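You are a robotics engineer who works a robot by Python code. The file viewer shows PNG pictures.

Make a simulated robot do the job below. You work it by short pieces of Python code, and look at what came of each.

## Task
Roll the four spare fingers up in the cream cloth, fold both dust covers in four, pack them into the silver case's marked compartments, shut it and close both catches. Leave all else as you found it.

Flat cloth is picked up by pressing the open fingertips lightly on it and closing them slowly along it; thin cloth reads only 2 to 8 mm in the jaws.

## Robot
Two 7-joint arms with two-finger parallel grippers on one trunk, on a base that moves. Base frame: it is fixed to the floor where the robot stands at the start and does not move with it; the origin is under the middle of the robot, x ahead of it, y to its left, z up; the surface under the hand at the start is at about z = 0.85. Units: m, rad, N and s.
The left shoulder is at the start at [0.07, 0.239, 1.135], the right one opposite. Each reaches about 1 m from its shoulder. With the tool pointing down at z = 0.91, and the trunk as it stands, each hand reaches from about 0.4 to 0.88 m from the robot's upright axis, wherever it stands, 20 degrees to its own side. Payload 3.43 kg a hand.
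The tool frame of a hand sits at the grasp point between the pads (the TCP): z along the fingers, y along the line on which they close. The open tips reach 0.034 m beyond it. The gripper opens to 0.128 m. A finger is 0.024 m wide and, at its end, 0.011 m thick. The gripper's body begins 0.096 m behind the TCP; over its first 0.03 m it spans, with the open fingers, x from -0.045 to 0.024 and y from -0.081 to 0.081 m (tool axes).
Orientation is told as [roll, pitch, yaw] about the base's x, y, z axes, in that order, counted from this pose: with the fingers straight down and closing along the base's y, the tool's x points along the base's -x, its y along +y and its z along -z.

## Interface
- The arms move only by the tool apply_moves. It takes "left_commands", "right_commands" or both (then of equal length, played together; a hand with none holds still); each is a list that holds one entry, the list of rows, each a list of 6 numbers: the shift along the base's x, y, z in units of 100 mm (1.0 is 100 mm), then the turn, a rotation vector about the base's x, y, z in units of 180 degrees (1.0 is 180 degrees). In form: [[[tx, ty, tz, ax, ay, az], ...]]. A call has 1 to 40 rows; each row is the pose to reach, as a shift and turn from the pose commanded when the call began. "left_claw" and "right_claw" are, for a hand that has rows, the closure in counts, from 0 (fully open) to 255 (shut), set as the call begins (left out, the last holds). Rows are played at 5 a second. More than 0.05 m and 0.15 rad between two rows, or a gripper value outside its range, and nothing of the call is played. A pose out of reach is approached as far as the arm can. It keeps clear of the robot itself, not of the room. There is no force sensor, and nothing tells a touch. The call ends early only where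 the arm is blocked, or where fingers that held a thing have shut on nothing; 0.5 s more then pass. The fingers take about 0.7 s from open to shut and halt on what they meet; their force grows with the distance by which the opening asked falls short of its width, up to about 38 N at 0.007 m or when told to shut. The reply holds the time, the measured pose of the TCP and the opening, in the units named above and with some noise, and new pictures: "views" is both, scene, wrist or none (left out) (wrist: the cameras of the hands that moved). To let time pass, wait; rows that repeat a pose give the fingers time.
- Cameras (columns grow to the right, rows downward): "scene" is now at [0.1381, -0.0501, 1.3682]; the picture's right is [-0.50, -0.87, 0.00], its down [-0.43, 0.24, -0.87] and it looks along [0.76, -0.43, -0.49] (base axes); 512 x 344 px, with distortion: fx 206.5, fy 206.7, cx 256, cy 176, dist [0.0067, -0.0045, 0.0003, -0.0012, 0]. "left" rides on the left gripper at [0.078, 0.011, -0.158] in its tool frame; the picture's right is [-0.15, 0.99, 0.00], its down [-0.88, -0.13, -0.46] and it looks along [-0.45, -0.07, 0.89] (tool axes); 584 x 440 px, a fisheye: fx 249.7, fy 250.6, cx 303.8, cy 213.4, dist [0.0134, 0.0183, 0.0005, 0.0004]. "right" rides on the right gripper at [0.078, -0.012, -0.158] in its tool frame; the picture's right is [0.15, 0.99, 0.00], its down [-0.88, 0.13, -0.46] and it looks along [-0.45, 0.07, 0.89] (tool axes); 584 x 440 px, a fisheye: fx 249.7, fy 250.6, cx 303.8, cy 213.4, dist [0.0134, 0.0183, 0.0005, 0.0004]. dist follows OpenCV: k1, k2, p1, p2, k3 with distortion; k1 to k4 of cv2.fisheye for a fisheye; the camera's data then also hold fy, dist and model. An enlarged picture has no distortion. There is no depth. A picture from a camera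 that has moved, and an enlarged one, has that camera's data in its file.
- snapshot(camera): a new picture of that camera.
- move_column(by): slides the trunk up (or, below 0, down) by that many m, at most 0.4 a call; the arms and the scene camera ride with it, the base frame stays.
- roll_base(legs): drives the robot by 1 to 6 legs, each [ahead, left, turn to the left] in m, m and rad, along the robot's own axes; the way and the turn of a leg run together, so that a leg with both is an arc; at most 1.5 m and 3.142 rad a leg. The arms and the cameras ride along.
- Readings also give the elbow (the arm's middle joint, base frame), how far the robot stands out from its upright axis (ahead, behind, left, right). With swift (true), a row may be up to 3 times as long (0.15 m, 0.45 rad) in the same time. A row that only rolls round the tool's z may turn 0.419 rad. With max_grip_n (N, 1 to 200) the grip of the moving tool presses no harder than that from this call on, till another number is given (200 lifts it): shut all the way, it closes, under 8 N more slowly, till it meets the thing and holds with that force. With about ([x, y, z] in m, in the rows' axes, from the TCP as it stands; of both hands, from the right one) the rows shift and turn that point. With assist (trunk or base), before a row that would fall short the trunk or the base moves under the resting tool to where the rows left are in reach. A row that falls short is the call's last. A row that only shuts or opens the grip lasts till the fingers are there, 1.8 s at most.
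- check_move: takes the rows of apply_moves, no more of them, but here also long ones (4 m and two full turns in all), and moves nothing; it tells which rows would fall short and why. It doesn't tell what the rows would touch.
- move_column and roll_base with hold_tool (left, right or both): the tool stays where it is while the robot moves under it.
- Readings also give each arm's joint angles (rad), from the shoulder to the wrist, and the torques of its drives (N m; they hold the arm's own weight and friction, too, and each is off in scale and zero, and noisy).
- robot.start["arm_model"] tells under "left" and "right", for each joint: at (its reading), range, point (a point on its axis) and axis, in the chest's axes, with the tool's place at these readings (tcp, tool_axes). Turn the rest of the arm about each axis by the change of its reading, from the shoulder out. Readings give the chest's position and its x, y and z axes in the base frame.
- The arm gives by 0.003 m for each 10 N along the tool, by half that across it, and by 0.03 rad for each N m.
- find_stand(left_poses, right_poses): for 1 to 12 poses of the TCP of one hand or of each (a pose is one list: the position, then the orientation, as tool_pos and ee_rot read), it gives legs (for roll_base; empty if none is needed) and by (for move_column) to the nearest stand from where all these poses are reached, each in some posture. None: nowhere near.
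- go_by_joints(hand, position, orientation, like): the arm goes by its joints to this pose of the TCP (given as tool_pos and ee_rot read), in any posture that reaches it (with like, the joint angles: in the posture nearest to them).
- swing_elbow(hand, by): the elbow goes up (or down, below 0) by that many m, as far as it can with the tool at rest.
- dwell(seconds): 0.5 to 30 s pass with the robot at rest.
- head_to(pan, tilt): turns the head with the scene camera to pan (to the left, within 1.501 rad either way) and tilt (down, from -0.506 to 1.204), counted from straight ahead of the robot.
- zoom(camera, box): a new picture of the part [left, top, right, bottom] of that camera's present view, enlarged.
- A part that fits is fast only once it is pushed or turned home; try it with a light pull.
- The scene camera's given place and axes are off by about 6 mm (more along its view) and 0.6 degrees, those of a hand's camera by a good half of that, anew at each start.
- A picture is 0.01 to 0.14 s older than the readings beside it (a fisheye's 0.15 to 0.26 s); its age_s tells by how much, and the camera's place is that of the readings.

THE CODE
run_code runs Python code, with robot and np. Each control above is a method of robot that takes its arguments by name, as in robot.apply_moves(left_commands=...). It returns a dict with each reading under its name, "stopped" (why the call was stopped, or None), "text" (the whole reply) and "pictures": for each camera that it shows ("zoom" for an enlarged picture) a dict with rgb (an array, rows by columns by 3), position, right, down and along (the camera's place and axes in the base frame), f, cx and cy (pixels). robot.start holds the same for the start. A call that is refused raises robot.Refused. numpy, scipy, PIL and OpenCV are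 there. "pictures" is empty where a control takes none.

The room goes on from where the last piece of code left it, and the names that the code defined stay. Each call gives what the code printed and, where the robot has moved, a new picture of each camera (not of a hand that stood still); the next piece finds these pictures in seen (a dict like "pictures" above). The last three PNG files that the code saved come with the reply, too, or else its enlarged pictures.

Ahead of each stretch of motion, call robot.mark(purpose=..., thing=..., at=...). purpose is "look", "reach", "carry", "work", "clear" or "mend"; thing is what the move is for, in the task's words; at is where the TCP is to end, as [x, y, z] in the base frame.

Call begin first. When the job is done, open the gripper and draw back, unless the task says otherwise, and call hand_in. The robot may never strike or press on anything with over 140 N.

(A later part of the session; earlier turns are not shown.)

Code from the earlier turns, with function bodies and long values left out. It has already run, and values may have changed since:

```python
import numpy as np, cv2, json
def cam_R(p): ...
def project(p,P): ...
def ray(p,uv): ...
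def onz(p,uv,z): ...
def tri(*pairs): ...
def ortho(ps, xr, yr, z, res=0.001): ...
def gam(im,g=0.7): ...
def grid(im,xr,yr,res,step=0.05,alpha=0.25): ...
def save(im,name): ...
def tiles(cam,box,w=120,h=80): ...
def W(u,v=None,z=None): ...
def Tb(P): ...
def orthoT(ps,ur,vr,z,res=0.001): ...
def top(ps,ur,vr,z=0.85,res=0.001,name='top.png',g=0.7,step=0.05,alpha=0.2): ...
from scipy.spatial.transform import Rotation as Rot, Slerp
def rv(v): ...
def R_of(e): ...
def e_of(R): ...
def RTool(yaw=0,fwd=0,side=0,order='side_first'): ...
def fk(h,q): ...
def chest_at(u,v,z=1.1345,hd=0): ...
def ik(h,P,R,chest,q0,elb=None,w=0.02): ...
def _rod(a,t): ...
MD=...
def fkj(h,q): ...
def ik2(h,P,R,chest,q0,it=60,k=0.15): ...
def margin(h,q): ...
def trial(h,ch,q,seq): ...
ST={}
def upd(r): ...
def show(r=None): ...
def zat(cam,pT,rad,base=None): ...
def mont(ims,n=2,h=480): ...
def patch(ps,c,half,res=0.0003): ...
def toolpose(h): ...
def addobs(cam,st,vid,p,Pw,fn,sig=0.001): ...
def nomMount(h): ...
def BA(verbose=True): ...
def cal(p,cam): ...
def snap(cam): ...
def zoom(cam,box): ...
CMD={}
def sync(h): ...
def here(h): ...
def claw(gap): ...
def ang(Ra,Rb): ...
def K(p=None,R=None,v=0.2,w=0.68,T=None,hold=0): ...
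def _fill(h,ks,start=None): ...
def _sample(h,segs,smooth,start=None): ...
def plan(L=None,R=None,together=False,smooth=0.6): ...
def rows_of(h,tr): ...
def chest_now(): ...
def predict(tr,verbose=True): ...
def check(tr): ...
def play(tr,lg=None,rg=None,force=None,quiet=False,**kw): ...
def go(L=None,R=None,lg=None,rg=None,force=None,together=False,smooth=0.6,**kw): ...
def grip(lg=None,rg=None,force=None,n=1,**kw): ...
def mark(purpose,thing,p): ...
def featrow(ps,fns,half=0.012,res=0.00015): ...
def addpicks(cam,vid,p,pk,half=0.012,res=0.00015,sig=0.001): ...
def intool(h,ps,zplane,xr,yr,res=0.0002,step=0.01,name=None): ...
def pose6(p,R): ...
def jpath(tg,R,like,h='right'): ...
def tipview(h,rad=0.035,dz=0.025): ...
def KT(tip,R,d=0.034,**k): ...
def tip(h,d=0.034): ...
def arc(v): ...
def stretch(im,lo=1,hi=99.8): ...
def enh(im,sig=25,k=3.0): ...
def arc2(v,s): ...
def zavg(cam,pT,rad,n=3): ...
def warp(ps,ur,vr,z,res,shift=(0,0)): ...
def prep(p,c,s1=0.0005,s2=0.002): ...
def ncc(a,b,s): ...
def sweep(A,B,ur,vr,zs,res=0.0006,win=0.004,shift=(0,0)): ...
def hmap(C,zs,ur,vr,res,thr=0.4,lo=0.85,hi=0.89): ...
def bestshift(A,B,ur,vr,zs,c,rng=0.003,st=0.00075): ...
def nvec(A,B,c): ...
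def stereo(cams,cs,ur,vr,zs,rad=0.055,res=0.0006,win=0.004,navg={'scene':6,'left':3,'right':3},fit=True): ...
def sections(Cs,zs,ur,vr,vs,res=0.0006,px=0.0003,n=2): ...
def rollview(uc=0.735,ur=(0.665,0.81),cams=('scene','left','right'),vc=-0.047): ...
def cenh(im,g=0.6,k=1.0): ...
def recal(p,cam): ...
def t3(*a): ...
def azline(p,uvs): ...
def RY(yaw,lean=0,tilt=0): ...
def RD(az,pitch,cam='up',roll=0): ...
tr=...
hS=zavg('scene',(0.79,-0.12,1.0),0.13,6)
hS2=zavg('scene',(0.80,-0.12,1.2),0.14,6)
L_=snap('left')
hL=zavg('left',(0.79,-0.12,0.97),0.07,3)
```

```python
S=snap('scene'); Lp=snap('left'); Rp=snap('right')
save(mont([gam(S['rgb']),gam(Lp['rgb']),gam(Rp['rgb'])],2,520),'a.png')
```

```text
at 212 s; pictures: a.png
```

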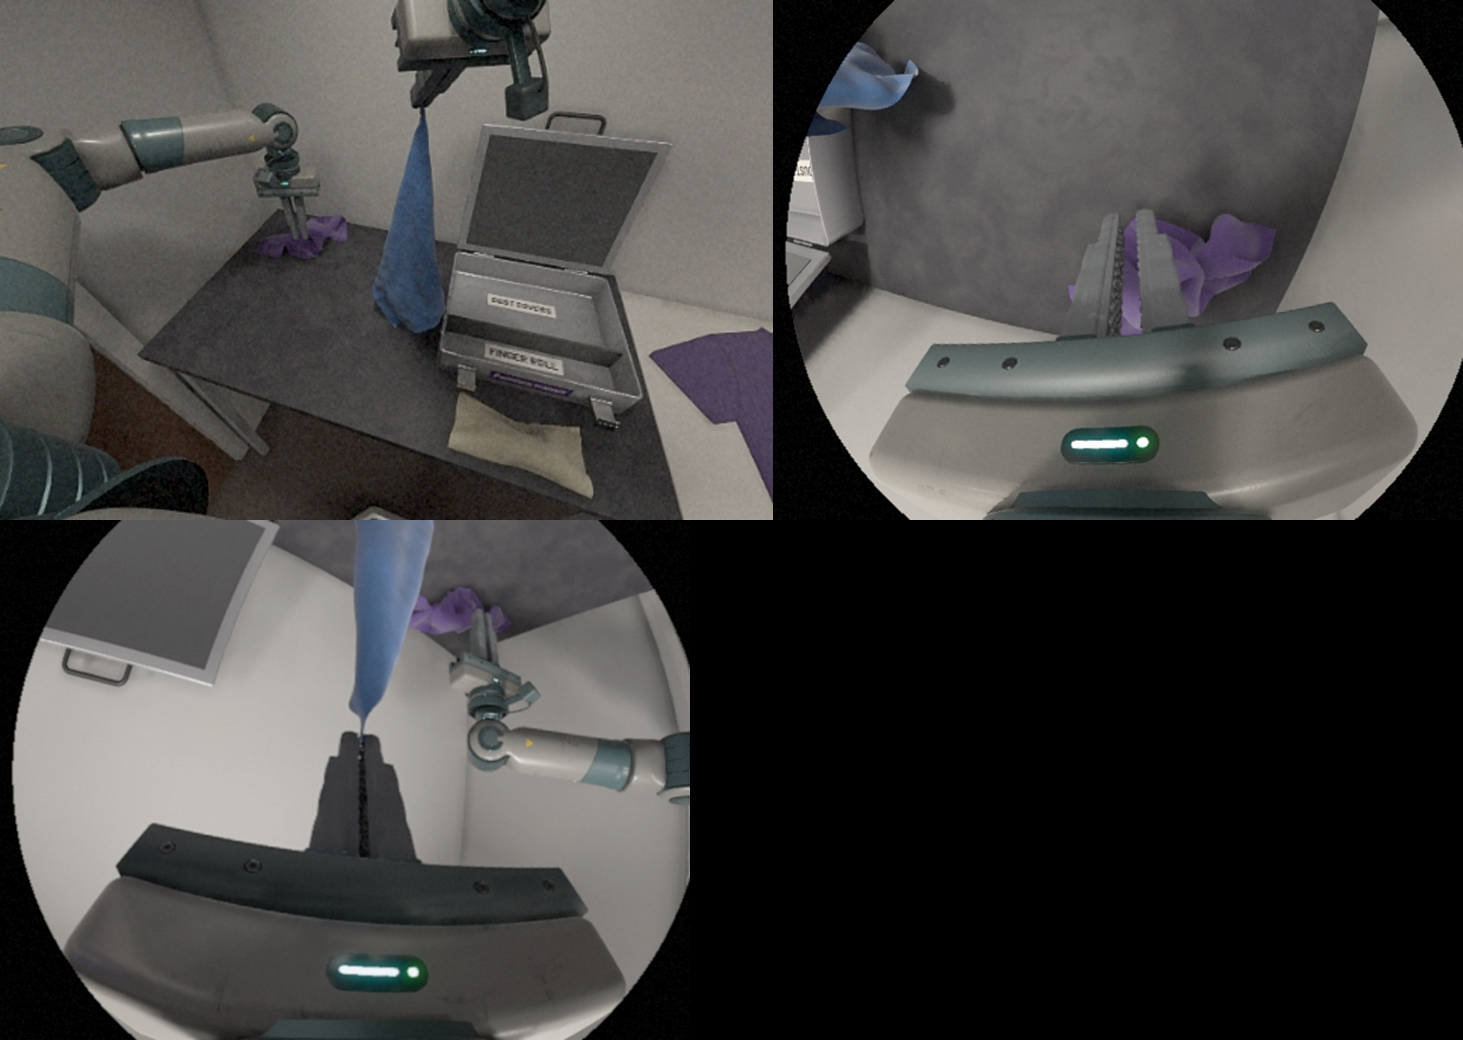

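```python
z1=zavg('scene',[0.79,-0.10,0.98],0.17,4)
z2=zavg('left',[0.79,-0.10,0.96],0.14,3)
save(mont([cenh(z1['rgb']),cenh(z2['rgb'],0.8)],2,700),'a.png')
print(z1['rgb'].shape,z2['rgb'].shape, Tb(z2['position']))
```

```text
(346, 512, 3) (584, 584, 3) [0.7836 0.1542 1.1562]
at 212 s; pictures: a.png
```

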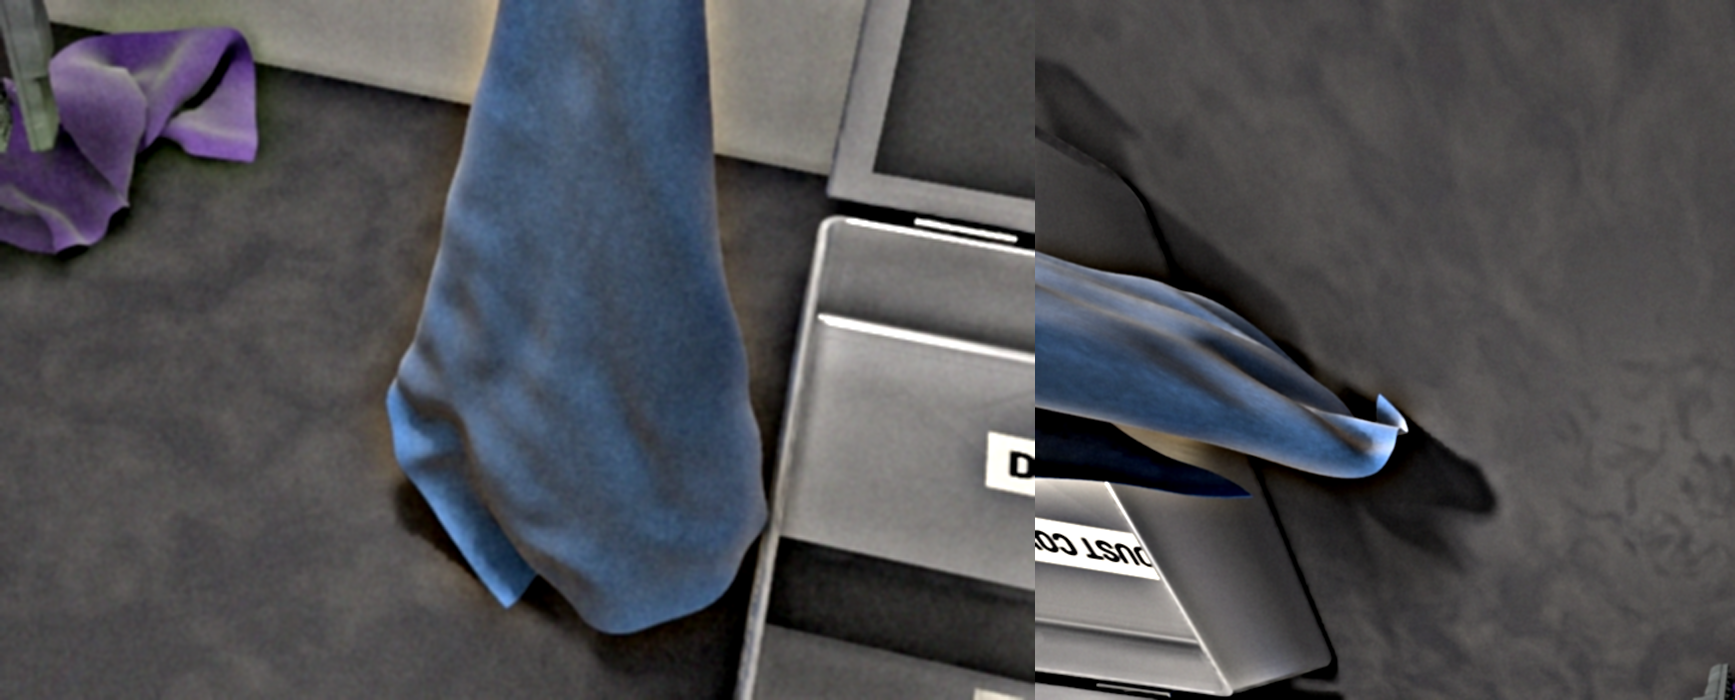

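```python
s1=346/700; s2=584/700
print(t3((z1,(510*s1,605*s1)),(z2,(345*s2,395*s2))))
za=zoom('right',[230,0,420,210]); zb=zoom('right',[270,130,350,210])
zc=zavg('scene',[0.80,-0.12,1.27],0.09,4)
save(mont([cenh(za['rgb'],0.8),cenh(zb['rgb'],0.8),cenh(zc['rgb'])],3,560),'a.png')
print(MD['left']['rg'].round(2),MD['right']['rg'].round(2))
```

```text
(array([ 0.7482, -0.1155,  0.8509]), array([0.0008, 0.0008]))
[[-1.15  2.97]
 [-0.4   2.57]
 [-2.57  2.57]
 [ 0.03  2.51]
 [-2.86  2.86]
 [-2.01  2.01]
 [-3.    3.  ]] [[-1.15  2.97]
 [-0.4   2.57]
 [-2.57  2.57]
 [ 0.03  2.51]
 [-2.86  2.86]
 [-2.01  2.01]
 [-3.    3.  ]]
at 212 s; pictures: a.png
```

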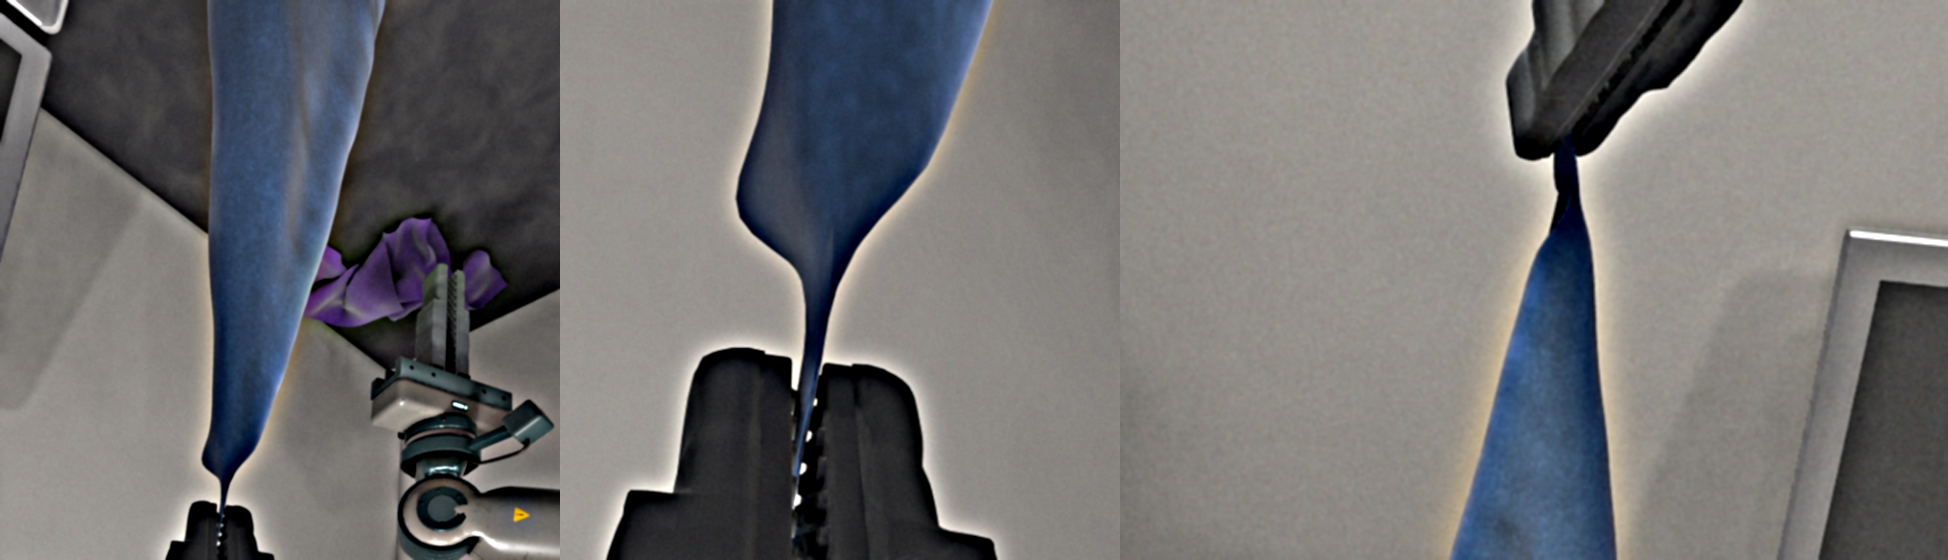

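```python
d=Tb(ray(z2,(214*s2,494*s2))[0]); o=Tb(z2['position'])
for v in(-0.08,-0.11,-0.14,-0.17): print((o+d*(v-o[1])/d[1]).round(3))
for az,pt in((90,40),(110,45),(130,50)):
    tr=plan(R=[KT([0.73,-0.11,1.345],RD(az,pt,'down'))]); print(az,pt); predict(tr)
for az,pt,p in((-50,20,[0.64,0.06,1.05]),(-70,20,[0.69,0.07,1.05]),(-70,35,[0.69,0.07,1.06]),(-90,30,[0.74,0.07,1.05])):
    tr=plan(L=[KT(p,RD(az,pt,'up'))]); print(az,pt); predict(tr)
```

```text
[ 0.813 -0.08   0.972]
[ 0.817 -0.11   0.948]
[ 0.82  -0.14   0.924]
[ 0.824 -0.17   0.901]
90 40
right rows 11 model err 0.000 margin 0.53 elbow v max -0.57 zmin 1.39 q [ 1.88  0.41 -1.25  1.76  2.05 -1.06 -0.11]
110 45
right rows 14 model err 0.000 margin 0.54 elbow v max -0.57 zmin 1.37 q [ 1.82  0.27 -1.16  1.47  2.22 -1.39 -0.54]
130 50
right rows 16 model err 0.000 margin 0.31 elbow v max -0.50 zmin 1.38 q [ 1.84  0.11 -1.15  1.17  2.29 -1.7  -0.91]
-50 20
left rows 19 model err 0.000 margin 0.08 elbow v max 0.43 zmin 1.24 q [ 1.37  1.83 -1.83  2.43 -0.47  0.21 -1.49]
-70 20
left rows 18 model err 0.000 margin 0.46 elbow v max 0.43 zmin 1.23 q [ 1.24  1.6  -1.57  2.05 -0.35  0.7  -1.62]
-70 35
left rows 17 model err 0.000 margin 0.38 elbow v max 0.43 zmin 1.25 q [ 1.45  1.58 -1.56  2.13 -0.85  0.8  -1.03]
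-90 30
left rows 15 model err 0.000 margin 0.49 elbow v max 0.41 zmin 1.23 q [ 1.39  1.32 -1.53  1.72 -0.59  1.16 -1.48]
at 212 s; pictures: none, as the robot has not moved
```

```python
def manifold(h,pT,R,chest=None,n=60,seed=0):
    rng=np.random.default_rng(seed); rg=MD[h]['rg']; out=[]
    for i in range(n):
        q0=rg[:,0]+(rg[:,1]-rg[:,0])*rng.uniform(0.1,0.9,7)
        q,ep,er,el=ik2(h,W(pT),R,chest or chest_now(),q0,it=50,k=0.0)
        if ep<0.002 and er<0.01: out.append((el,q,margin(h,q)))
    out.sort(key=lambda a:a[0][2]); return out
R=RD(-70,25); p=np.array([0.70,0.0,1.02])-Tb(R[:,2])*0.034
for el,q,m in manifold('left',p,R)[::2]: print(el.round(2),q.round(2),round(m,2))
print(Tb(ST['chest position']))
for az,pt,p in((-70,25,[0.66,-0.15,1.10]),(-50,25,[0.70,-0.15,1.10]),(-90,25,[0.70,-0.10,1.10]),(-70,40,[0.70,-0.10,1.05]),(-45,40,[0.80,-0.05,1.05]),(-70,30,[0.80,-0.05,1.05]),(-70,30,[0.85,0.0,1.05])):
    tr=plan(L=[KT(p,RD(az,pt,'up'))]); print(az,pt,p); predict(tr)
```

```text
[0.43 0.13 0.87] [ 0.28  0.29  0.52  2.17 -1.58  1.98 -0.64] 0.03
[0.43 0.13 0.87] [ 0.28  0.29  0.52  2.17 -1.58  1.98 -0.64] 0.03
[0.43 0.13 0.87] [ 0.28  0.29  0.52  2.17 -1.58  1.98 -0.64] 0.03
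[0.43 0.13 0.87] [ 0.28  0.29  0.52  2.17  1.56 -1.98  2.5 ] 0.03
[0.43 0.13 0.87] [ 0.28  0.29  0.52  2.17  1.56 -1.98  2.5 ] 0.03
[0.41 0.17 0.88] [ 0.24  0.37  0.46  2.17 -1.55  1.87 -0.65] 0.14
[0.39 0.19 0.89] [ 0.2   0.44  0.41  2.17 -1.52  1.77 -0.65] 0.24
[0.34 0.3  0.96] [ 0.07  0.78  0.2   2.17 -1.39  1.33 -0.7 ] 0.34
[0.32 0.36 1.02] [ 0.03  0.99  0.06  2.17  1.86 -1.08  2.38] 0.34
[0.34 0.42 1.19] [ 0.43  1.43 -0.69  2.17  2.28 -0.58  2.02] 0.34
[0.34 0.42 1.19] [ 0.46  1.44 -0.74  2.17 -0.85  0.57 -1.14] 0.34
[0.35 0.42 1.21] [ 0.85  1.47 -1.17  2.17 -0.75  0.52 -1.23] 0.34
[0.35 0.42 1.23] [ 1.29  1.48 -1.64  2.17  2.48 -0.49  1.83] 0.34
[0.36 0.42 1.25] [ 1.82  1.45 -2.22  2.17 -0.52  0.45 -1.45] 0.34
[0.37 0.42 1.27] [ 2.08  1.42 -2.51  2.17 -0.38  0.42 -1.57] 0.06
[0.37 0.42 1.27] [ 2.1   1.42 -2.54  2.17 -0.37  0.42 -1.59] 0.03
[0.37 0.42 1.27] [ 2.1   1.42 -2.54  2.17  2.77 -0.42  1.55] 0.03
[0.38 0.42 1.28] [-0.98  1.74  0.53  2.17  2.83 -0.41  1.5 ] 0.03
[0.41 0.4  1.34] [-0.74  1.93  0.14  2.17 -2.83 -0.41  0.9 ] 0.03
[0.41 0.4  1.34] [-0.74  1.93  0.14  2.17 -2.83 -0.41  0.9 ] 0.03
[ 0.7  -0.01  1.36] [ 1.87 -0.07  2.27  2.17 -1.56 -1.98 -0.1 ] 0.03
[ 0.2181 -0.243   1.2544]
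-70 25 [0.66, -0.15, 1.1]
left rows 17 model err 0.026 margin 0.03 elbow v max 0.40 zmin 1.23 q [ 1.47  1.25 -1.61  2.48 -1.85  0.39  0.17]
-50 25 [0.7, -0.15, 1.1]
left rows 19 model err 0.094 margin 0.03 elbow v max 0.39 zmin 1.19 q [ 1.22  1.15 -1.33  2.48 -2.54  0.79  0.93]
-90 25 [0.7, -0.1, 1.1]
left rows 15 model err 0.000 margin 0.41 elbow v max 0.39 zmin 1.23 q [ 1.42  1.21 -1.5   2.11 -0.7   0.76 -1.12]
-70 40 [0.7, -0.1, 1.05]
left rows 16 model err 0.000 margin 0.15 elbow v max 0.39 zmin 1.24 q [ 1.51  1.22 -1.6   2.37 -1.57  0.66 -0.11]
-45 40 [0.8, -0.05, 1.05]
left rows 19 model err 0.000 margin 0.22 elbow v max 0.39 zmin 1.23 q [ 1.46  1.19 -1.54  2.29 -2.02  0.74  0.49]
-70 30 [0.8, -0.05, 1.05]
left rows 17 model err 0.000 margin 0.51 elbow v max 0.39 zmin 1.22 q [ 1.39  1.21 -1.54  2.01 -0.99  0.58 -0.83]
-70 30 [0.85, 0.0, 1.05]
left rows 17 model err 0.000 margin 0.53 elbow v max 0.38 zmin 1.22 q [ 1.37  1.18 -1.49  1.78 -0.81  0.73 -1.05]
at 212 s; pictures: none, as the robot has not moved
```

```python
for az,pt,p in((-80,30,[0.85,0.05,1.04]),(-75,35,[0.85,0.04,1.04]),(-90,30,[0.87,0.05,1.04])):
    tr=plan(L=[KT(p,RD(az,pt,'up'))],R=[KT([0.86,-0.13,1.365],RD(100,42,'down'),v=0.1,w=0.45)]); print(az,pt,p); predict(tr)
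print(check(tr))
```

```text
-80 30 [0.85, 0.05, 1.04]
left rows 17 model err 0.000 margin 0.51 elbow v max 0.37 zmin 1.21 q [ 1.35  1.15 -1.47  1.53 -0.64  1.04 -1.36]
right rows 17 model err 0.000 margin 0.53 elbow v max -0.54 zmin 1.38 q [ 1.83  0.2  -1.15  1.07  2.16 -1.47 -0.7 ]
-75 35 [0.85, 0.04, 1.04]
left rows 17 model err 0.000 margin 0.52 elbow v max 0.38 zmin 1.22 q [ 1.4   1.17 -1.49  1.65 -0.8   0.94 -1.15]
right rows 17 model err 0.000 margin 0.53 elbow v max -0.54 zmin 1.38 q [ 1.83  0.2  -1.15  1.07  2.16 -1.47 -0.7 ]
-90 30 [0.87, 0.05, 1.04]
left rows 17 model err 0.000 margin 0.46 elbow v max 0.34 zmin 1.21 q [ 1.38  1.   -1.46  1.27 -0.61  1.3  -1.51]
right rows 17 model err 0.000 margin 0.53 elbow v max -0.54 zmin 1.38 q [ 1.83  0.2  -1.15  1.07  2.16 -1.47 -0.7 ]
every row is in reach
at 212 s; pictures: scene
```

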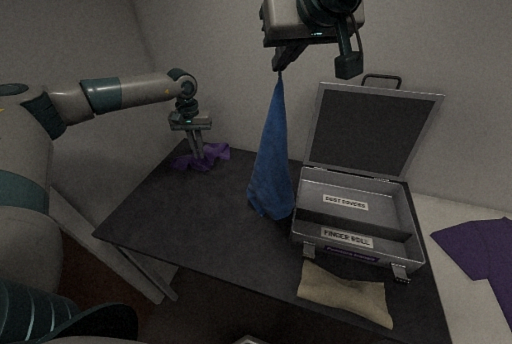

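```python
mark('reach','second corner of the blue dust cover',[0.845,0.08,1.047])
tr=plan(L=[KT([0.85,0.05,1.03],RD(-80,30,'up'))],R=[KT([0.85,-0.13,1.365],RD(100,42,'down'),v=0.1,w=0.45)])
play(tr,lg=0.045)
Lp=snap('left'); z1=zavg('scene',[0.85,-0.12,1.02],0.17,4)
save(mont([cenh(z1['rgb']),cenh(Lp['rgb'],0.8)],2,600),'a.png')
```

```text
l at [0.8452 0.0795 1.0457] err mm [ 0.3  0.6 -1.3] 0.005 gap 0.0455 elb [0.48 0.37 1.21] q [ 1.36  1.15 -1.51  1.53 -0.61  1.03 -1.4 ] t 216.6
r at [ 0.8545 -0.1544  1.3878] err mm [0.2 0.5 0. ] 0.004 gap 0.0023 elb [ 0.69 -0.56  1.39] q [ 1.86  0.24 -1.22  1.13  2.22 -1.41 -0.68] t 216.6
at 218 s; pictures: scene, right, left, a.png
```

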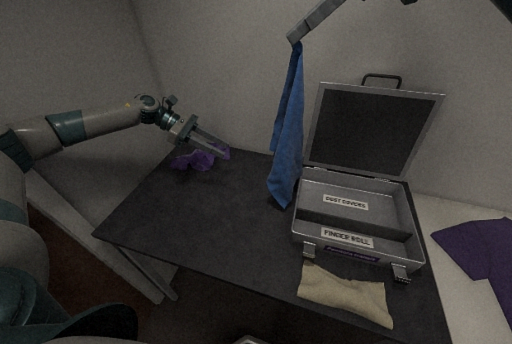

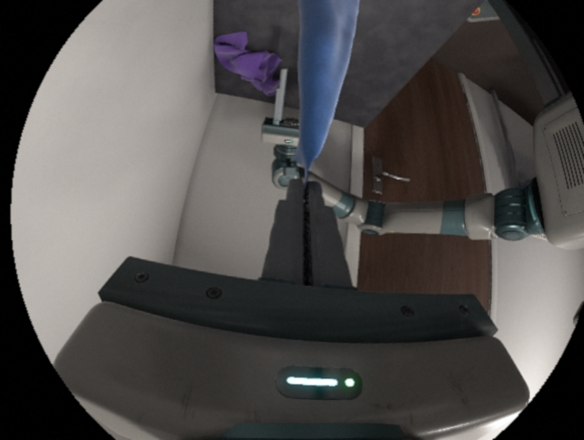

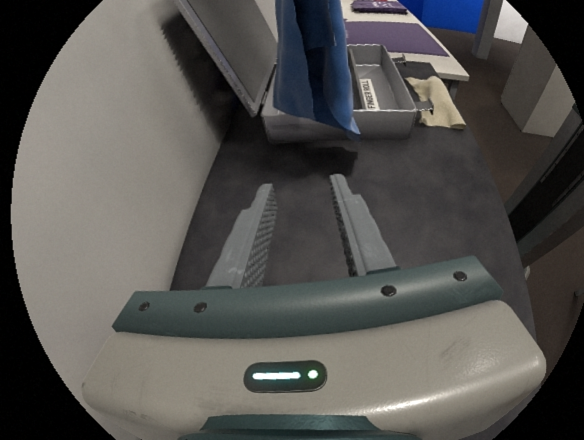

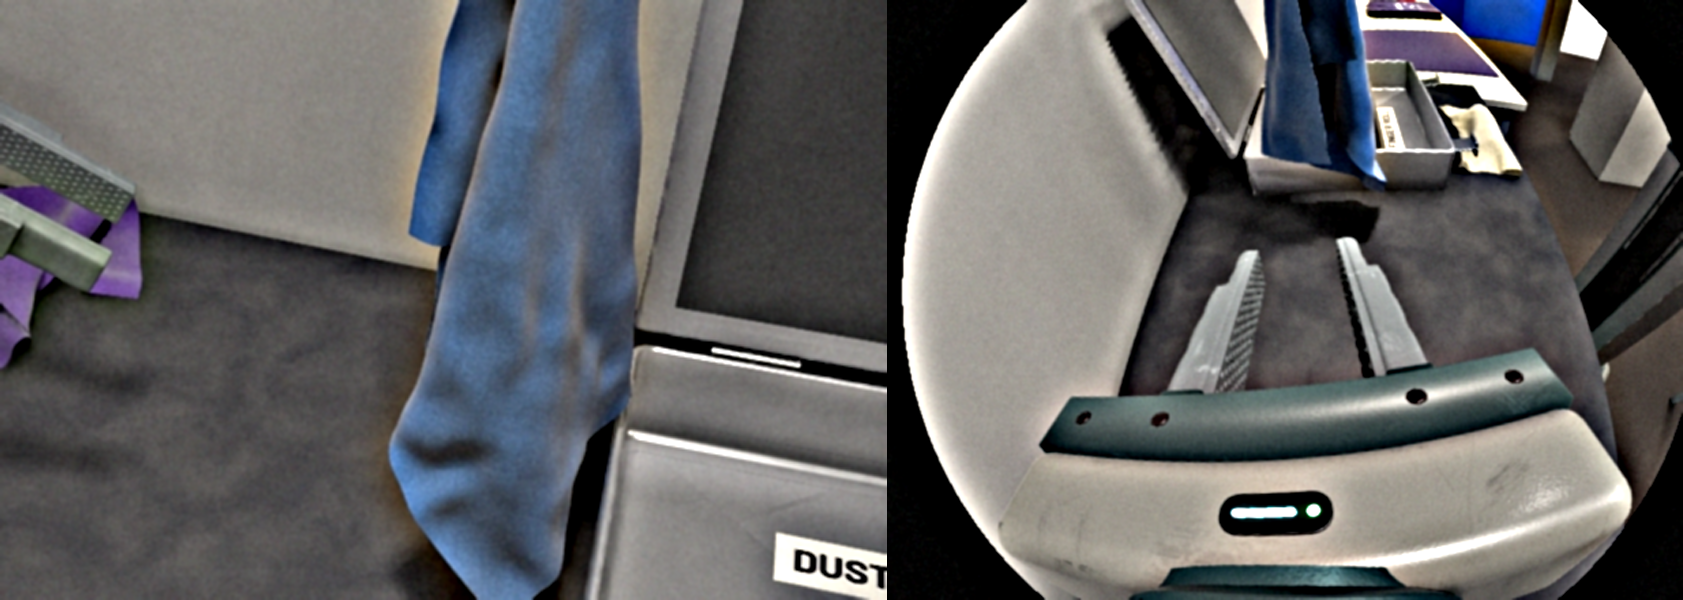

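```python
def zn(cam,box,n=3):
    zs=[zoom(cam,box) for _ in range(n)]; z=dict(zs[0]); z['rgb']=np.mean([q['rgb'].astype(np.float32) for q in zs],0).round().astype(np.uint8); return z
zl=zn('left',[245,0,395,150]); zs_=zn('scene',[220,30,360,215],4)
print(zl['rgb'].shape,zs_['rgb'].shape)
save(mont([cenh(zl['rgb'],0.5),cenh(zs_['rgb'],0.55)],2,800),'a.png')
```

```text
(584, 584, 3) (346, 512, 3)
at 218 s; pictures: a.png
```

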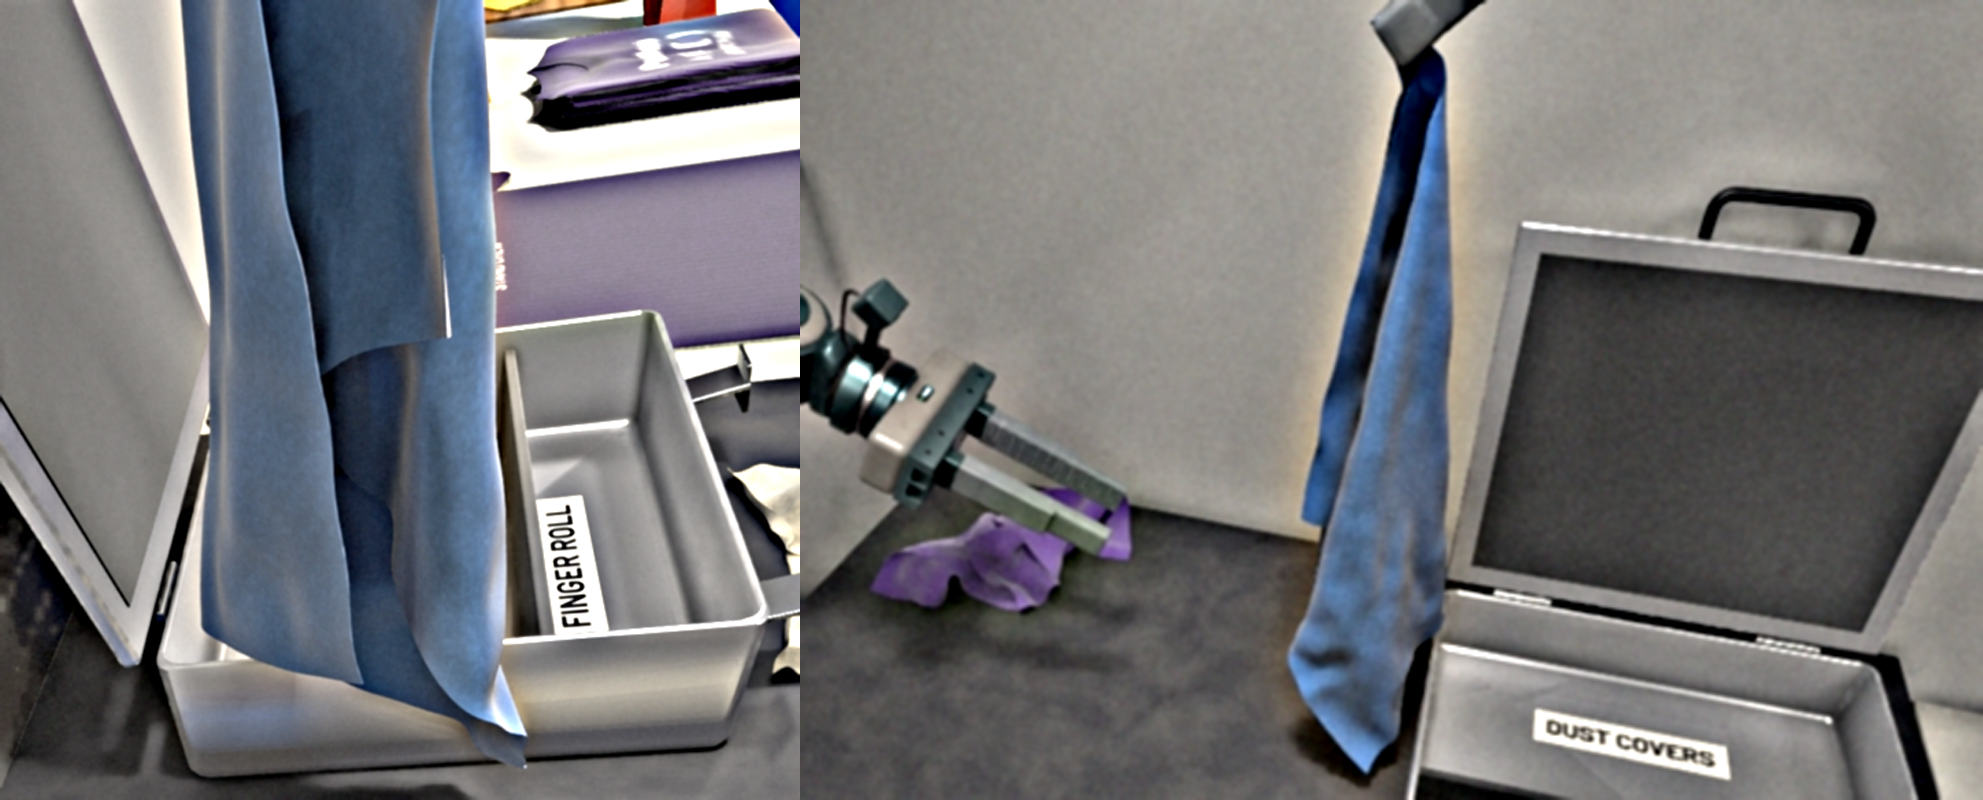

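```python
a=584/800; b=346/800
print('short',t3((zl,(450*a,337*a)),(zs_,(503*b,522*b))))
print('bottom',t3((zl,(526*a,768*a)),(zs_,(569*b,773*b))))
print('knee',t3((zl,(500*a,668*a)),(zs_,(488*b,660*b))))
def rayv(p,uv,vs):
    d=Tb(ray(p,uv)[0]); o=Tb(p['position'])
    for v in vs: print('  ',(o+d*(v-o[1])/d[1]).round(3))
print('long'); rayv(zl,(362*a,683*a),(-0.05,-0.08,-0.11,-0.14))
print('short2'); rayv(zl,(322*a,373*a),(-0.08,-0.11,-0.14))
zs2=zn('scene',[250,110,310,170],6); zl2=zn('left',[295,30,355,90],3)
save(mont([cenh(zl2['rgb'],0.5),cenh(zs2['rgb'],0.55)],2,600),'a.png')
```

```text
short (array([ 0.8215, -0.112 ,  1.089 ]), array([0.0007, 0.0007]))
bottom (array([ 0.7856, -0.1871,  0.8751]), array([0.0009, 0.0009]))
knee (array([ 0.7994, -0.1155,  0.9798]), array([0.0061, 0.0061]))
long
   [ 0.846 -0.05   1.029]
   [ 0.85  -0.08   1.007]
   [ 0.854 -0.11   0.985]
   [ 0.858 -0.14   0.963]
short2
   [ 0.853 -0.08   1.096]
   [ 0.857 -0.11   1.085]
   [ 0.861 -0.14   1.074]
at 218 s; pictures: a.png
```

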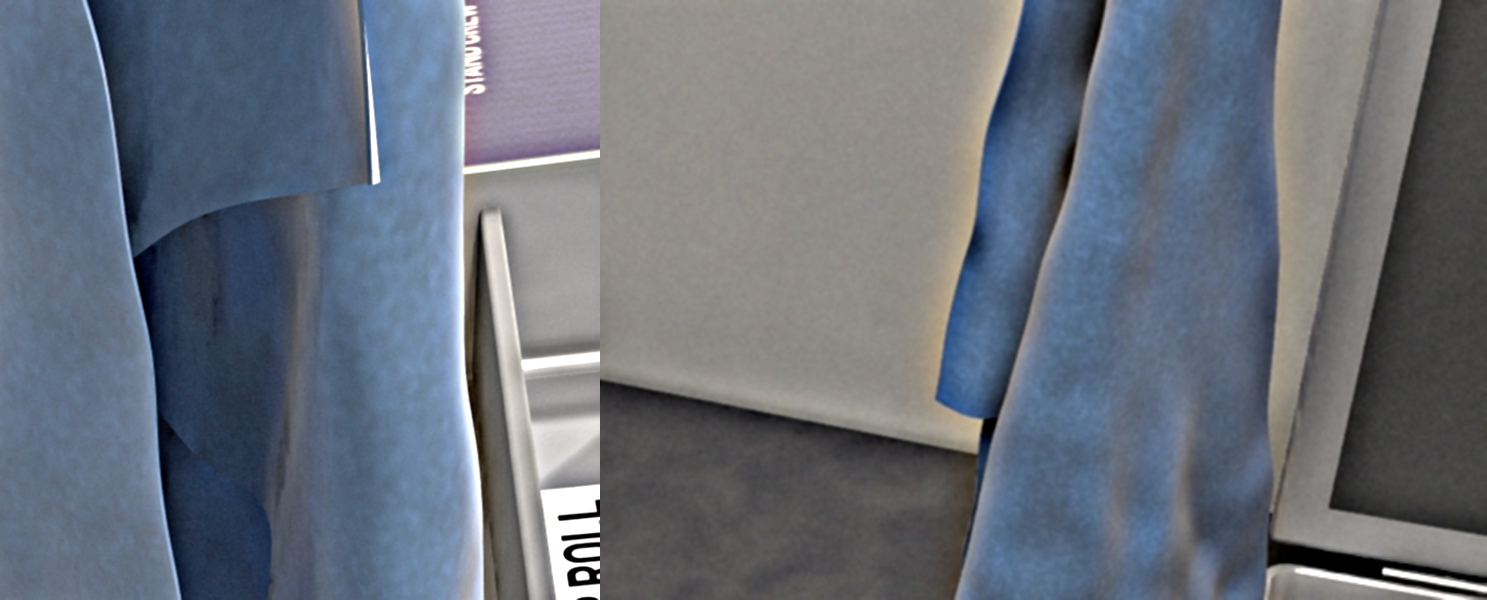

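```python
RG=RD(-91,15,'up'); tg=np.array([0.8215,-0.132,1.094])
mark('reach','second corner of the blue dust cover',tg-Tb(RG[:,2])*0.034)
tr=plan(L=[KT(tg-Tb(RG[:,2])*0.045,RG,v=0.15)]); predict(tr)
play(tr,lg=0.030)
zl=zn('left',[250,110,370,230],2); zs_=zn('scene',[235,110,310,170],5)
save(mont([cenh(zl['rgb'],0.5),cenh(zs_['rgb'],0.55)],2,600),'a.png')
```

```text
left rows 9 model err 0.000 margin 0.88 elbow v max 0.37 zmin 1.19 q [ 1.3   1.   -1.38  1.64 -0.45  0.98 -1.42]
l at [ 0.8235 -0.0553  1.1134] err mm [ 0.6  0.4 -1. ] 0.003 gap 0.0304 elb [0.53 0.34 1.2 ] q [ 1.34  1.02 -1.43  1.64 -0.41  0.97 -1.46] t 219.7
at 220 s; pictures: scene, left, a.png
```

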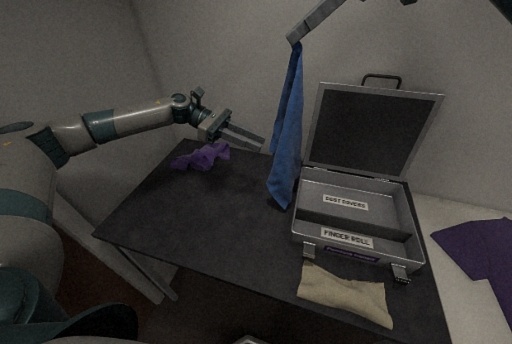

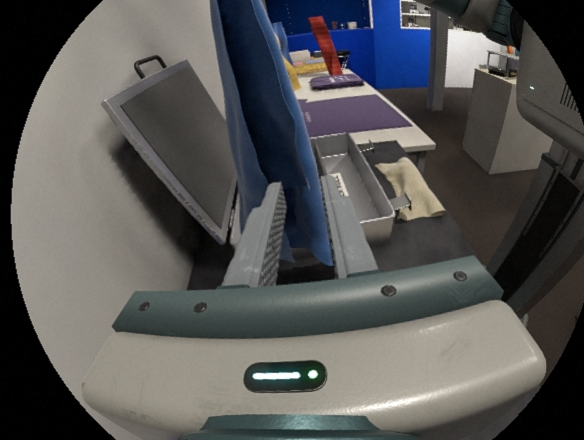

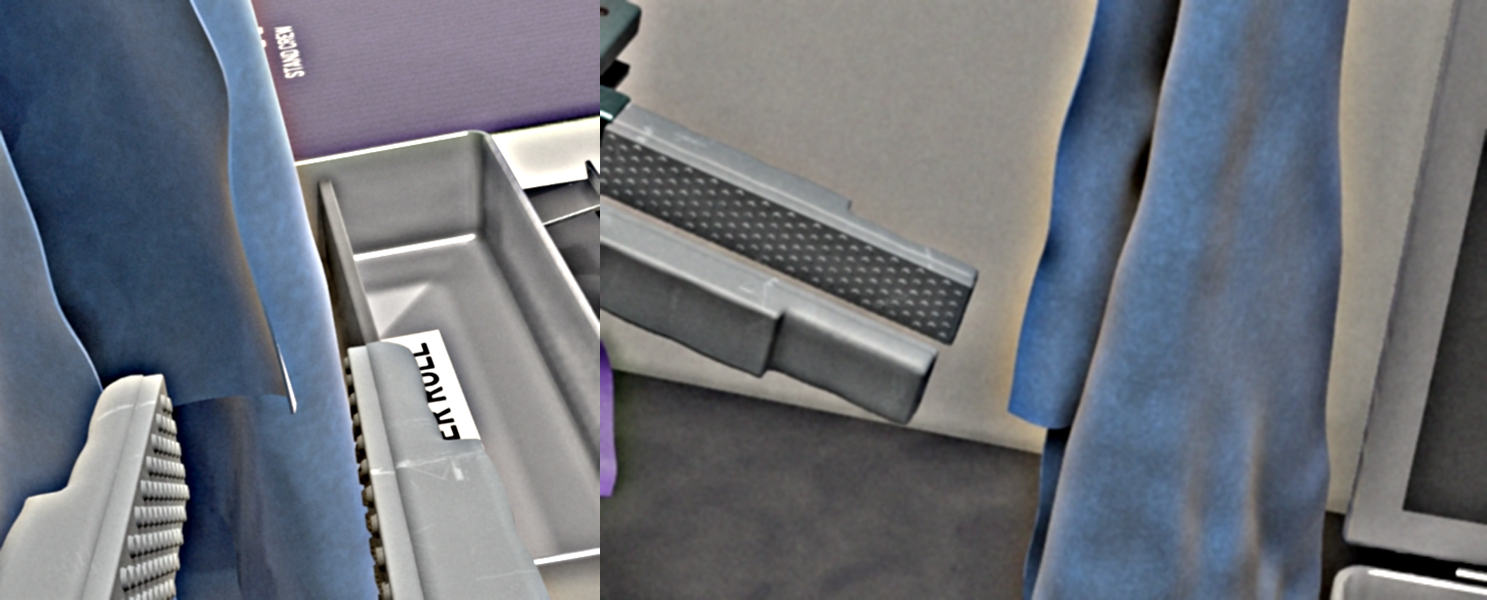

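```python
a=584/600; b=346/600
print('corner',t3((zl,(294*a,413*a)),(zs_,(409*b,410*b))))
print('tip near top inner',t3((zl,(347*a,350*a)),(zs_,(337*b,350*b))))
print('tip far top inner',t3((zl,(163*a,375*a)),(zs_,(378*b,283*b))))
print(tip('left'))
P,R=toolpose('left'); 
for sy in(-1,1): print(Tb(P+R@[0.012,sy*0.0152,0.034]), project(zl,P+R@[0.012,sy*0.0152,0.034])/a, project(zs_,P+R@[0.012,sy*0.0152,0.034])/b)
```

```text
corner (array([ 0.8179, -0.1109,  1.0906]), array([0.0004, 0.0004]))
tip near top inner (array([ 0.8066, -0.0916,  1.1164]), array([0., 0.]))
tip far top inner (array([ 0.8395, -0.0938,  1.1167]), array([0.0013, 0.0013]))
[ 0.8223 -0.0885  1.1056]
[ 0.838  -0.0915  1.1161] [167.1802 378.6286] [366.679  290.0201]
[ 0.8076 -0.0909  1.1161] [341.8892 354.3962] [335.4156 348.4981]
at 220 s; pictures: none, as the robot has not moved
```

```python
tg=np.array([0.8205,-0.133,1.094])
go(L=[KT(tg,RG,v=0.08)],smooth=0.4)
grip(lg=0.0,force=25)
zl=zn('left',[250,130,370,250],2); zs_=zn('scene',[235,110,310,170],5)
save(mont([cenh(zl['rgb'],0.5),cenh(zs_['rgb'],0.55)],2,500),'a.png')
```

```text
l at [ 0.8212 -0.0994  1.1023] err mm [ 0.1  0.7 -0.5] 0.003 gap 0.0304 elb [0.55 0.33 1.19] q [ 1.32  0.96 -1.44  1.69 -0.45  0.87 -1.43] t 221.4
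l at [ 0.8215 -0.0998  1.102 ] err mm [ 0.5  0.4 -0.8] 0.004 gap 0.0017 elb [0.55 0.33 1.19] q [ 1.31  0.96 -1.44  1.69 -0.45  0.87 -1.43] t 223.2
at 223 s; pictures: scene, left, a.png
```

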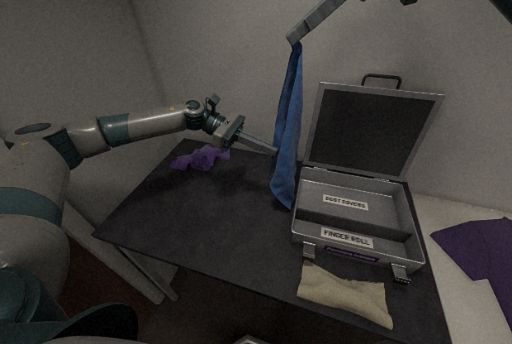

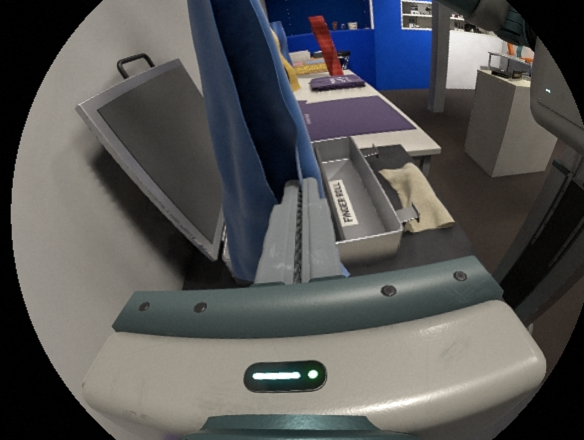

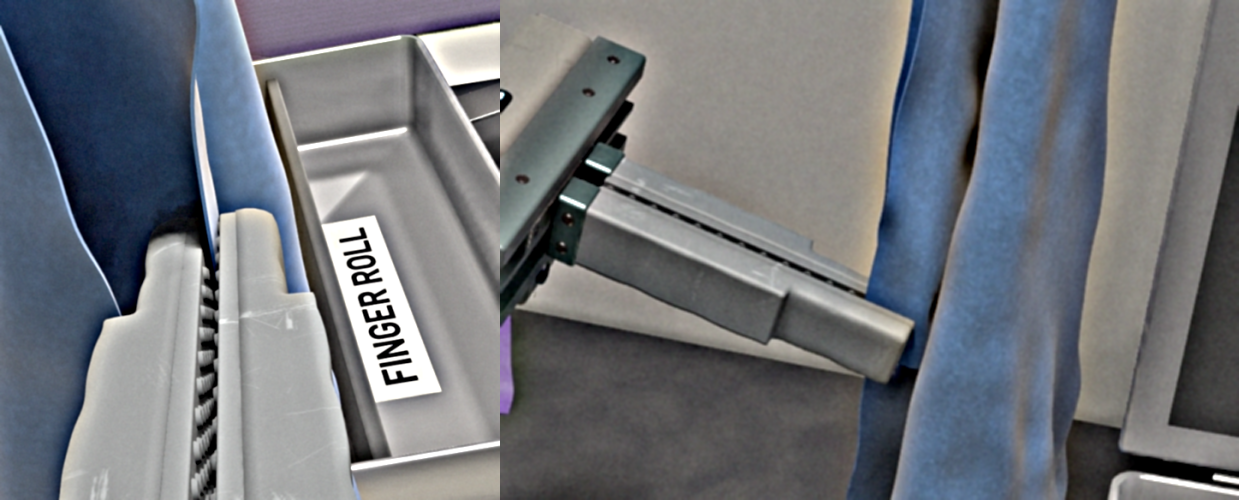

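```python
def sim(stages):
    """stages: list of dict(L=,R=,together=,smooth=); predicts them in sequence without moving"""
    c0=dict(CMD); qs={h:np.array(ST[h+'_joint angles']) for h in('left','right')}; out=[]
    try:
        for i,s in enumerate(stages):
            tr=plan(s.get('L'),s.get('R'),s.get('together',True),s.get('smooth',0.6)); out.append(tr); pts={}
            for h,t in tr.items():
                q=qs[h]; els=[]; worst=0; mm=9; jm=None; ch=[]
                for p,r in t:
                    q,ep,er,el=ik2(h,p,r,chest_now(),q,it=10,k=0.02); els.append(el); worst=max(worst,ep)
                    if margin(h,q)<mm: mm=margin(h,q); rg=MD[h]['rg']; jm=int(np.minimum(q-rg[:,0],rg[:,1]-q).argmin())+1
                    c,C=chest_now(); pp=fkj(h,q)[2]; e_,w_=c+C@pp[3],c+C@pp[5]
                    ch.append(np.array([e_+(w_-e_)*s_ for s_ in np.linspace(0,1,6)]+[w_+(p-r[:,2]*0.1-w_)*s_ for s_ in(0.5,1)]+[p+r@[0.078,0,-0.158]]))
                els=np.array(els); qs[h]=q; CMD[h]=t[-1]; pts[h]=np.array(ch)
                print(i,h[0],'rows',len(t),'err %.3f margin %.2f(q%d)'%(worst,mm,jm),'elb vmax %.2f zmin %.2f'%(els[:,1].max(),els[:,2].min()),'q',q.round(2))
            if len(pts)==2:
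                d=np.linalg.norm(pts['left'][:,:,None]-pts['right'][:,None],axis=-1); 
                tp=[np.linalg.norm((a[0]+a[1][:,2]*0.034)-(b[0]+b[1][:,2]*0.034)) for a,b in zip(tr['left'],tr['right'])]
                print('   arms min dist %.3f  tips dist %.3f..%.3f'%(d.min(),min(tp),max(tp)))
    finally:
        CMD.update(c0)
    return out
from scipy.spatial.transform import Slerp
def Rmix(A,B,s): return Slerp([0,1],Rot.from_matrix([A,B]))(s).as_matrix()
A0=tip('right'); B0=tip('left'); print(A0,B0,np.linalg.norm(A0-B0))
RR0=CMD['right'][1]; RL0=CMD['left'][1]
RL1=RD(-25,60,'up'); RR1=RD(85,48,'down')
uA,uB=0.89,0.625
A1=np.array([uA,-0.14,1.27])
Ls=[];Rs=[]
for s,zz in((0.25,1.365),(0.5,1.35),(0.75,1.315),(1,1.27)):
    A=A0+(A1-A0)*s; A[2]=zz; th=np.radians(6+84*s)
    Ls.append(KT(A+0.266*np.array([-np.sin(th),0,-np.cos(th)]),Rmix(RL0,RL1,s),v=0.15)); Rs.append(KT(A,Rmix(RR0,RR1,s)))
st0=dict(L=Ls,R=Rs)
st1=dict(L=[KT([uB,0.05,1.04],RTool(180,10,-15),v=0.12)],R=[KT([uA,0.05,1.04],RD(80,55,'down'),v=0.12)])
st2=dict(L=[KT([uB,-0.08,0.98],RTool(180,5,-20)),KT([uB,-0.15,0.865],RTool(180,5,-20))],R=[KT([uA,-0.08,0.98],RD(80,65,'down')),KT([uA,-0.15,0.865],RD(80,70,'down'))])
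_=sim([st0,st1,st2])
```

```text
[ 0.85  -0.13   1.365] [ 0.8205 -0.133   1.094 ] 0.27261740590065037
0 l rows 15 err 0.056 margin 0.03(q4) elb vmax 0.38 zmin 1.19 q [ 2.54  0.71 -1.71  2.42 -1.21  1.21  1.28]
0 r rows 15 err 0.000 margin 0.58(q6) elb vmax -0.55 zmin 1.34 q [ 1.76  0.29 -1.27  1.31  1.95 -1.28 -0.41]
   arms min dist 0.317  tips dist 0.261..0.272
1 l rows 16 err 0.000 margin 0.07(q4) elb vmax 0.29 zmin 1.38 q [ 2.04  0.82 -2.03  2.28 -1.28  1.59  1.32]
1 r rows 16 err 0.000 margin 0.29(q2) elb vmax -0.40 zmin 1.24 q [ 1.53 -0.11 -1.46  1.08  1.62 -1.05 -0.25]
   arms min dist 0.150  tips dist 0.264..0.266
2 l rows 11 err 0.000 margin 0.22(q4) elb vmax 0.29 zmin 1.27 q [ 1.64  0.2  -2.06  2.06 -1.56  1.44  1.82]
2 r rows 11 err 0.000 margin 0.29(q2) elb vmax -0.40 zmin 1.17 q [ 1.36  0.18 -1.6   1.3   1.49 -1.11 -0.3 ]
   arms min dist 0.150  tips dist 0.265..0.265
at 223 s; pictures: none, as the robot has not moved
```

```python
def spread(RL1,RR1,A1,d=0.266,zs=(1.365,1.35,1.315)):
    Ls=[];Rs=[]
    for s,zz in zip((0.25,0.5,0.75,1),list(zs)+[A1[2]]):
        A=A0+(A1-A0)*s; A[2]=zz; th=np.radians(6+84*s)
        Ls.append(KT(A+d*np.array([-np.sin(th),0,-np.cos(th)]),Rmix(RL0,RL1,s),v=0.15)); Rs.append(KT(A,Rmix(RR0,RR1,s)))
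    return dict(L=Ls,R=Rs)
uA,uB=0.90,0.634
for RL1 in(RD(-70,55),RD(-55,70),RD(-85,50)):
    st0=spread(RL1,RD(85,48,'down'),np.array([uA,-0.14,1.27]))
    st1=dict(L=[KT([uB,0.05,1.04],RTool(160,5,0),v=0.12)],R=[KT([uA,0.05,1.04],RD(80,55,'down'),v=0.12)])
    st2=dict(L=[KT([uB,-0.08,0.98],RTool(170,5,-10)),KT([uB,-0.15,0.865],RTool(175,5,-20))],R=[KT([uA,-0.08,0.98],RD(80,65,'down')),KT([uA,-0.15,0.865],RD(80,70,'down'))])
    _=sim([st0,st1,st2]); print()
```

```text
0 l rows 13 err 0.000 margin 0.14(q4) elb vmax 0.38 zmin 1.19 q [ 2.28  0.95 -1.62  2.31 -1.01  1.09  0.19]
0 r rows 13 err 0.000 margin 0.58(q6) elb vmax -0.55 zmin 1.34 q [ 1.76  0.28 -1.28  1.27  1.96 -1.29 -0.44]
   arms min dist 0.309  tips dist 0.261..0.272
1 l rows 16 err 0.000 margin 0.14(q4) elb vmax 0.35 zmin 1.34 q [ 2.    1.04 -1.92  2.3  -1.32  1.48  0.86]
1 r rows 16 err 0.000 margin 0.27(q2) elb vmax -0.40 zmin 1.24 q [ 1.53 -0.13 -1.46  1.03  1.64 -1.05 -0.29]
   arms min dist 0.180  tips dist 0.264..0.266
2 l rows 11 err 0.000 margin 0.19(q4) elb vmax 0.35 zmin 1.26 q [ 1.63  0.21 -2.04  2.04 -1.56  1.46  1.7 ]
2 r rows 11 err 0.000 margin 0.28(q2) elb vmax -0.40 zmin 1.17 q [ 1.36  0.17 -1.59  1.25  1.51 -1.12 -0.34]
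   arms min dist 0.161  tips dist 0.266..0.266

0 l rows 14 err 0.000 margin 0.14(q4) elb vmax 0.37 zmin 1.19 q [ 2.41  0.75 -1.7   2.23 -0.98  1.26  0.5 ]
0 r rows 14 err 0.000 margin 0.58(q6) elb vmax -0.55 zmin 1.34 q [ 1.76  0.28 -1.27  1.27  1.96 -1.29 -0.44]
   arms min dist 0.283  tips dist 0.261..0.272
1 l rows 16 err 0.000 margin 0.17(q4) elb vmax 0.35 zmin 1.35 q [ 2.02  1.04 -1.95  2.3  -1.31  1.47  0.85]
1 r rows 16 err 0.000 margin 0.27(q2) elb vmax -0.40 zmin 1.24 q [ 1.53 -0.13 -1.46  1.03  1.63 -1.06 -0.29]
   arms min dist 0.180  tips dist 0.265..0.266
2 l rows 11 err 0.000 margin 0.19(q4) elb vmax 0.35 zmin 1.27 q [ 1.63  0.21 -2.05  2.04 -1.56  1.45  1.7 ]
2 r rows 11 err 0.000 margin 0.28(q2) elb vmax -0.40 zmin 1.16 q [ 1.36  0.17 -1.59  1.25  1.5  -1.12 -0.34]
   arms min dist 0.161  tips dist 0.266..0.266

0 l rows 13 err 0.000 margin 0.22(q4) elb vmax 0.37 zmin 1.19 q [ 2.14  1.   -1.54  2.23 -0.88  1.09 -0.2 ]
0 r rows 13 err 0.000 margin 0.58(q6) elb vmax -0.55 zmin 1.34 q [ 1.76  0.28 -1.28  1.27  1.96 -1.29 -0.44]
   arms min dist 0.308  tips dist 0.261..0.272
1 l rows 16 err 0.000 margin 0.16(q4) elb vmax 0.35 zmin 1.34 q [ 1.99  1.05 -1.91  2.3  -1.32  1.49  0.86]
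1 r rows 16 err 0.000 margin 0.27(q2) elb vmax -0.40 zmin 1.24 q [ 1.53 -0.13 -1.46  1.03  1.64 -1.05 -0.29]
   arms min dist 0.180  tips dist 0.263..0.266
2 l rows 11 err 0.000 margin 0.19(q4) elb vmax 0.35 zmin 1.26 q [ 1.62  0.21 -2.03  2.04 -1.56  1.47  1.7 ]
2 r rows 11 err 0.000 margin 0.28(q2) elb vmax -0.40 zmin 1.17 q [ 1.36  0.17 -1.59  1.25  1.51 -1.12 -0.34]
   arms min dist 0.161  tips dist 0.266..0.266
at 223 s; pictures: none, as the robot has not moved
```

```python
st0=spread(RD(-60,65),RD(85,48,'down'),np.array([uA,-0.13,1.275]))
trs=sim([st0])
mark('work','blue dust cover: spread it by two corners',[uB,-0.12,1.305])
play(trs[0])
z1=zavg('scene',[0.76,-0.13,1.05],0.26,3)
save(mont([cenh(z1['rgb'])],1,600),'a.png')
```

```text
0 l rows 14 err 0.000 margin 0.13(q4) elb vmax 0.37 zmin 1.19 q [ 2.38  0.84 -1.65  2.26 -0.99  1.23  0.39]
0 r rows 14 err 0.000 margin 0.58(q6) elb vmax -0.55 zmin 1.35 q [ 1.77  0.26 -1.27  1.25  1.96 -1.29 -0.43]
   arms min dist 0.294  tips dist 0.261..0.272
l at [ 0.6281 -0.1171  1.3059] err mm [1.2 0.4 0.1] 0.008 gap 0.0017 elb [0.48 0.29 1.5 ] q [ 2.48  0.84 -1.78  2.26 -0.96  1.17  0.35] t 227.2
r at [ 0.8963 -0.1527  1.3004] err mm [-1.7 -0.   0.1] 0.007 gap 0.0023 elb [ 0.69 -0.57  1.37] q [ 1.83  0.27 -1.38  1.26  2.05 -1.23 -0.45] t 227.2
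at 229 s; pictures: scene, right, left, a.png
```

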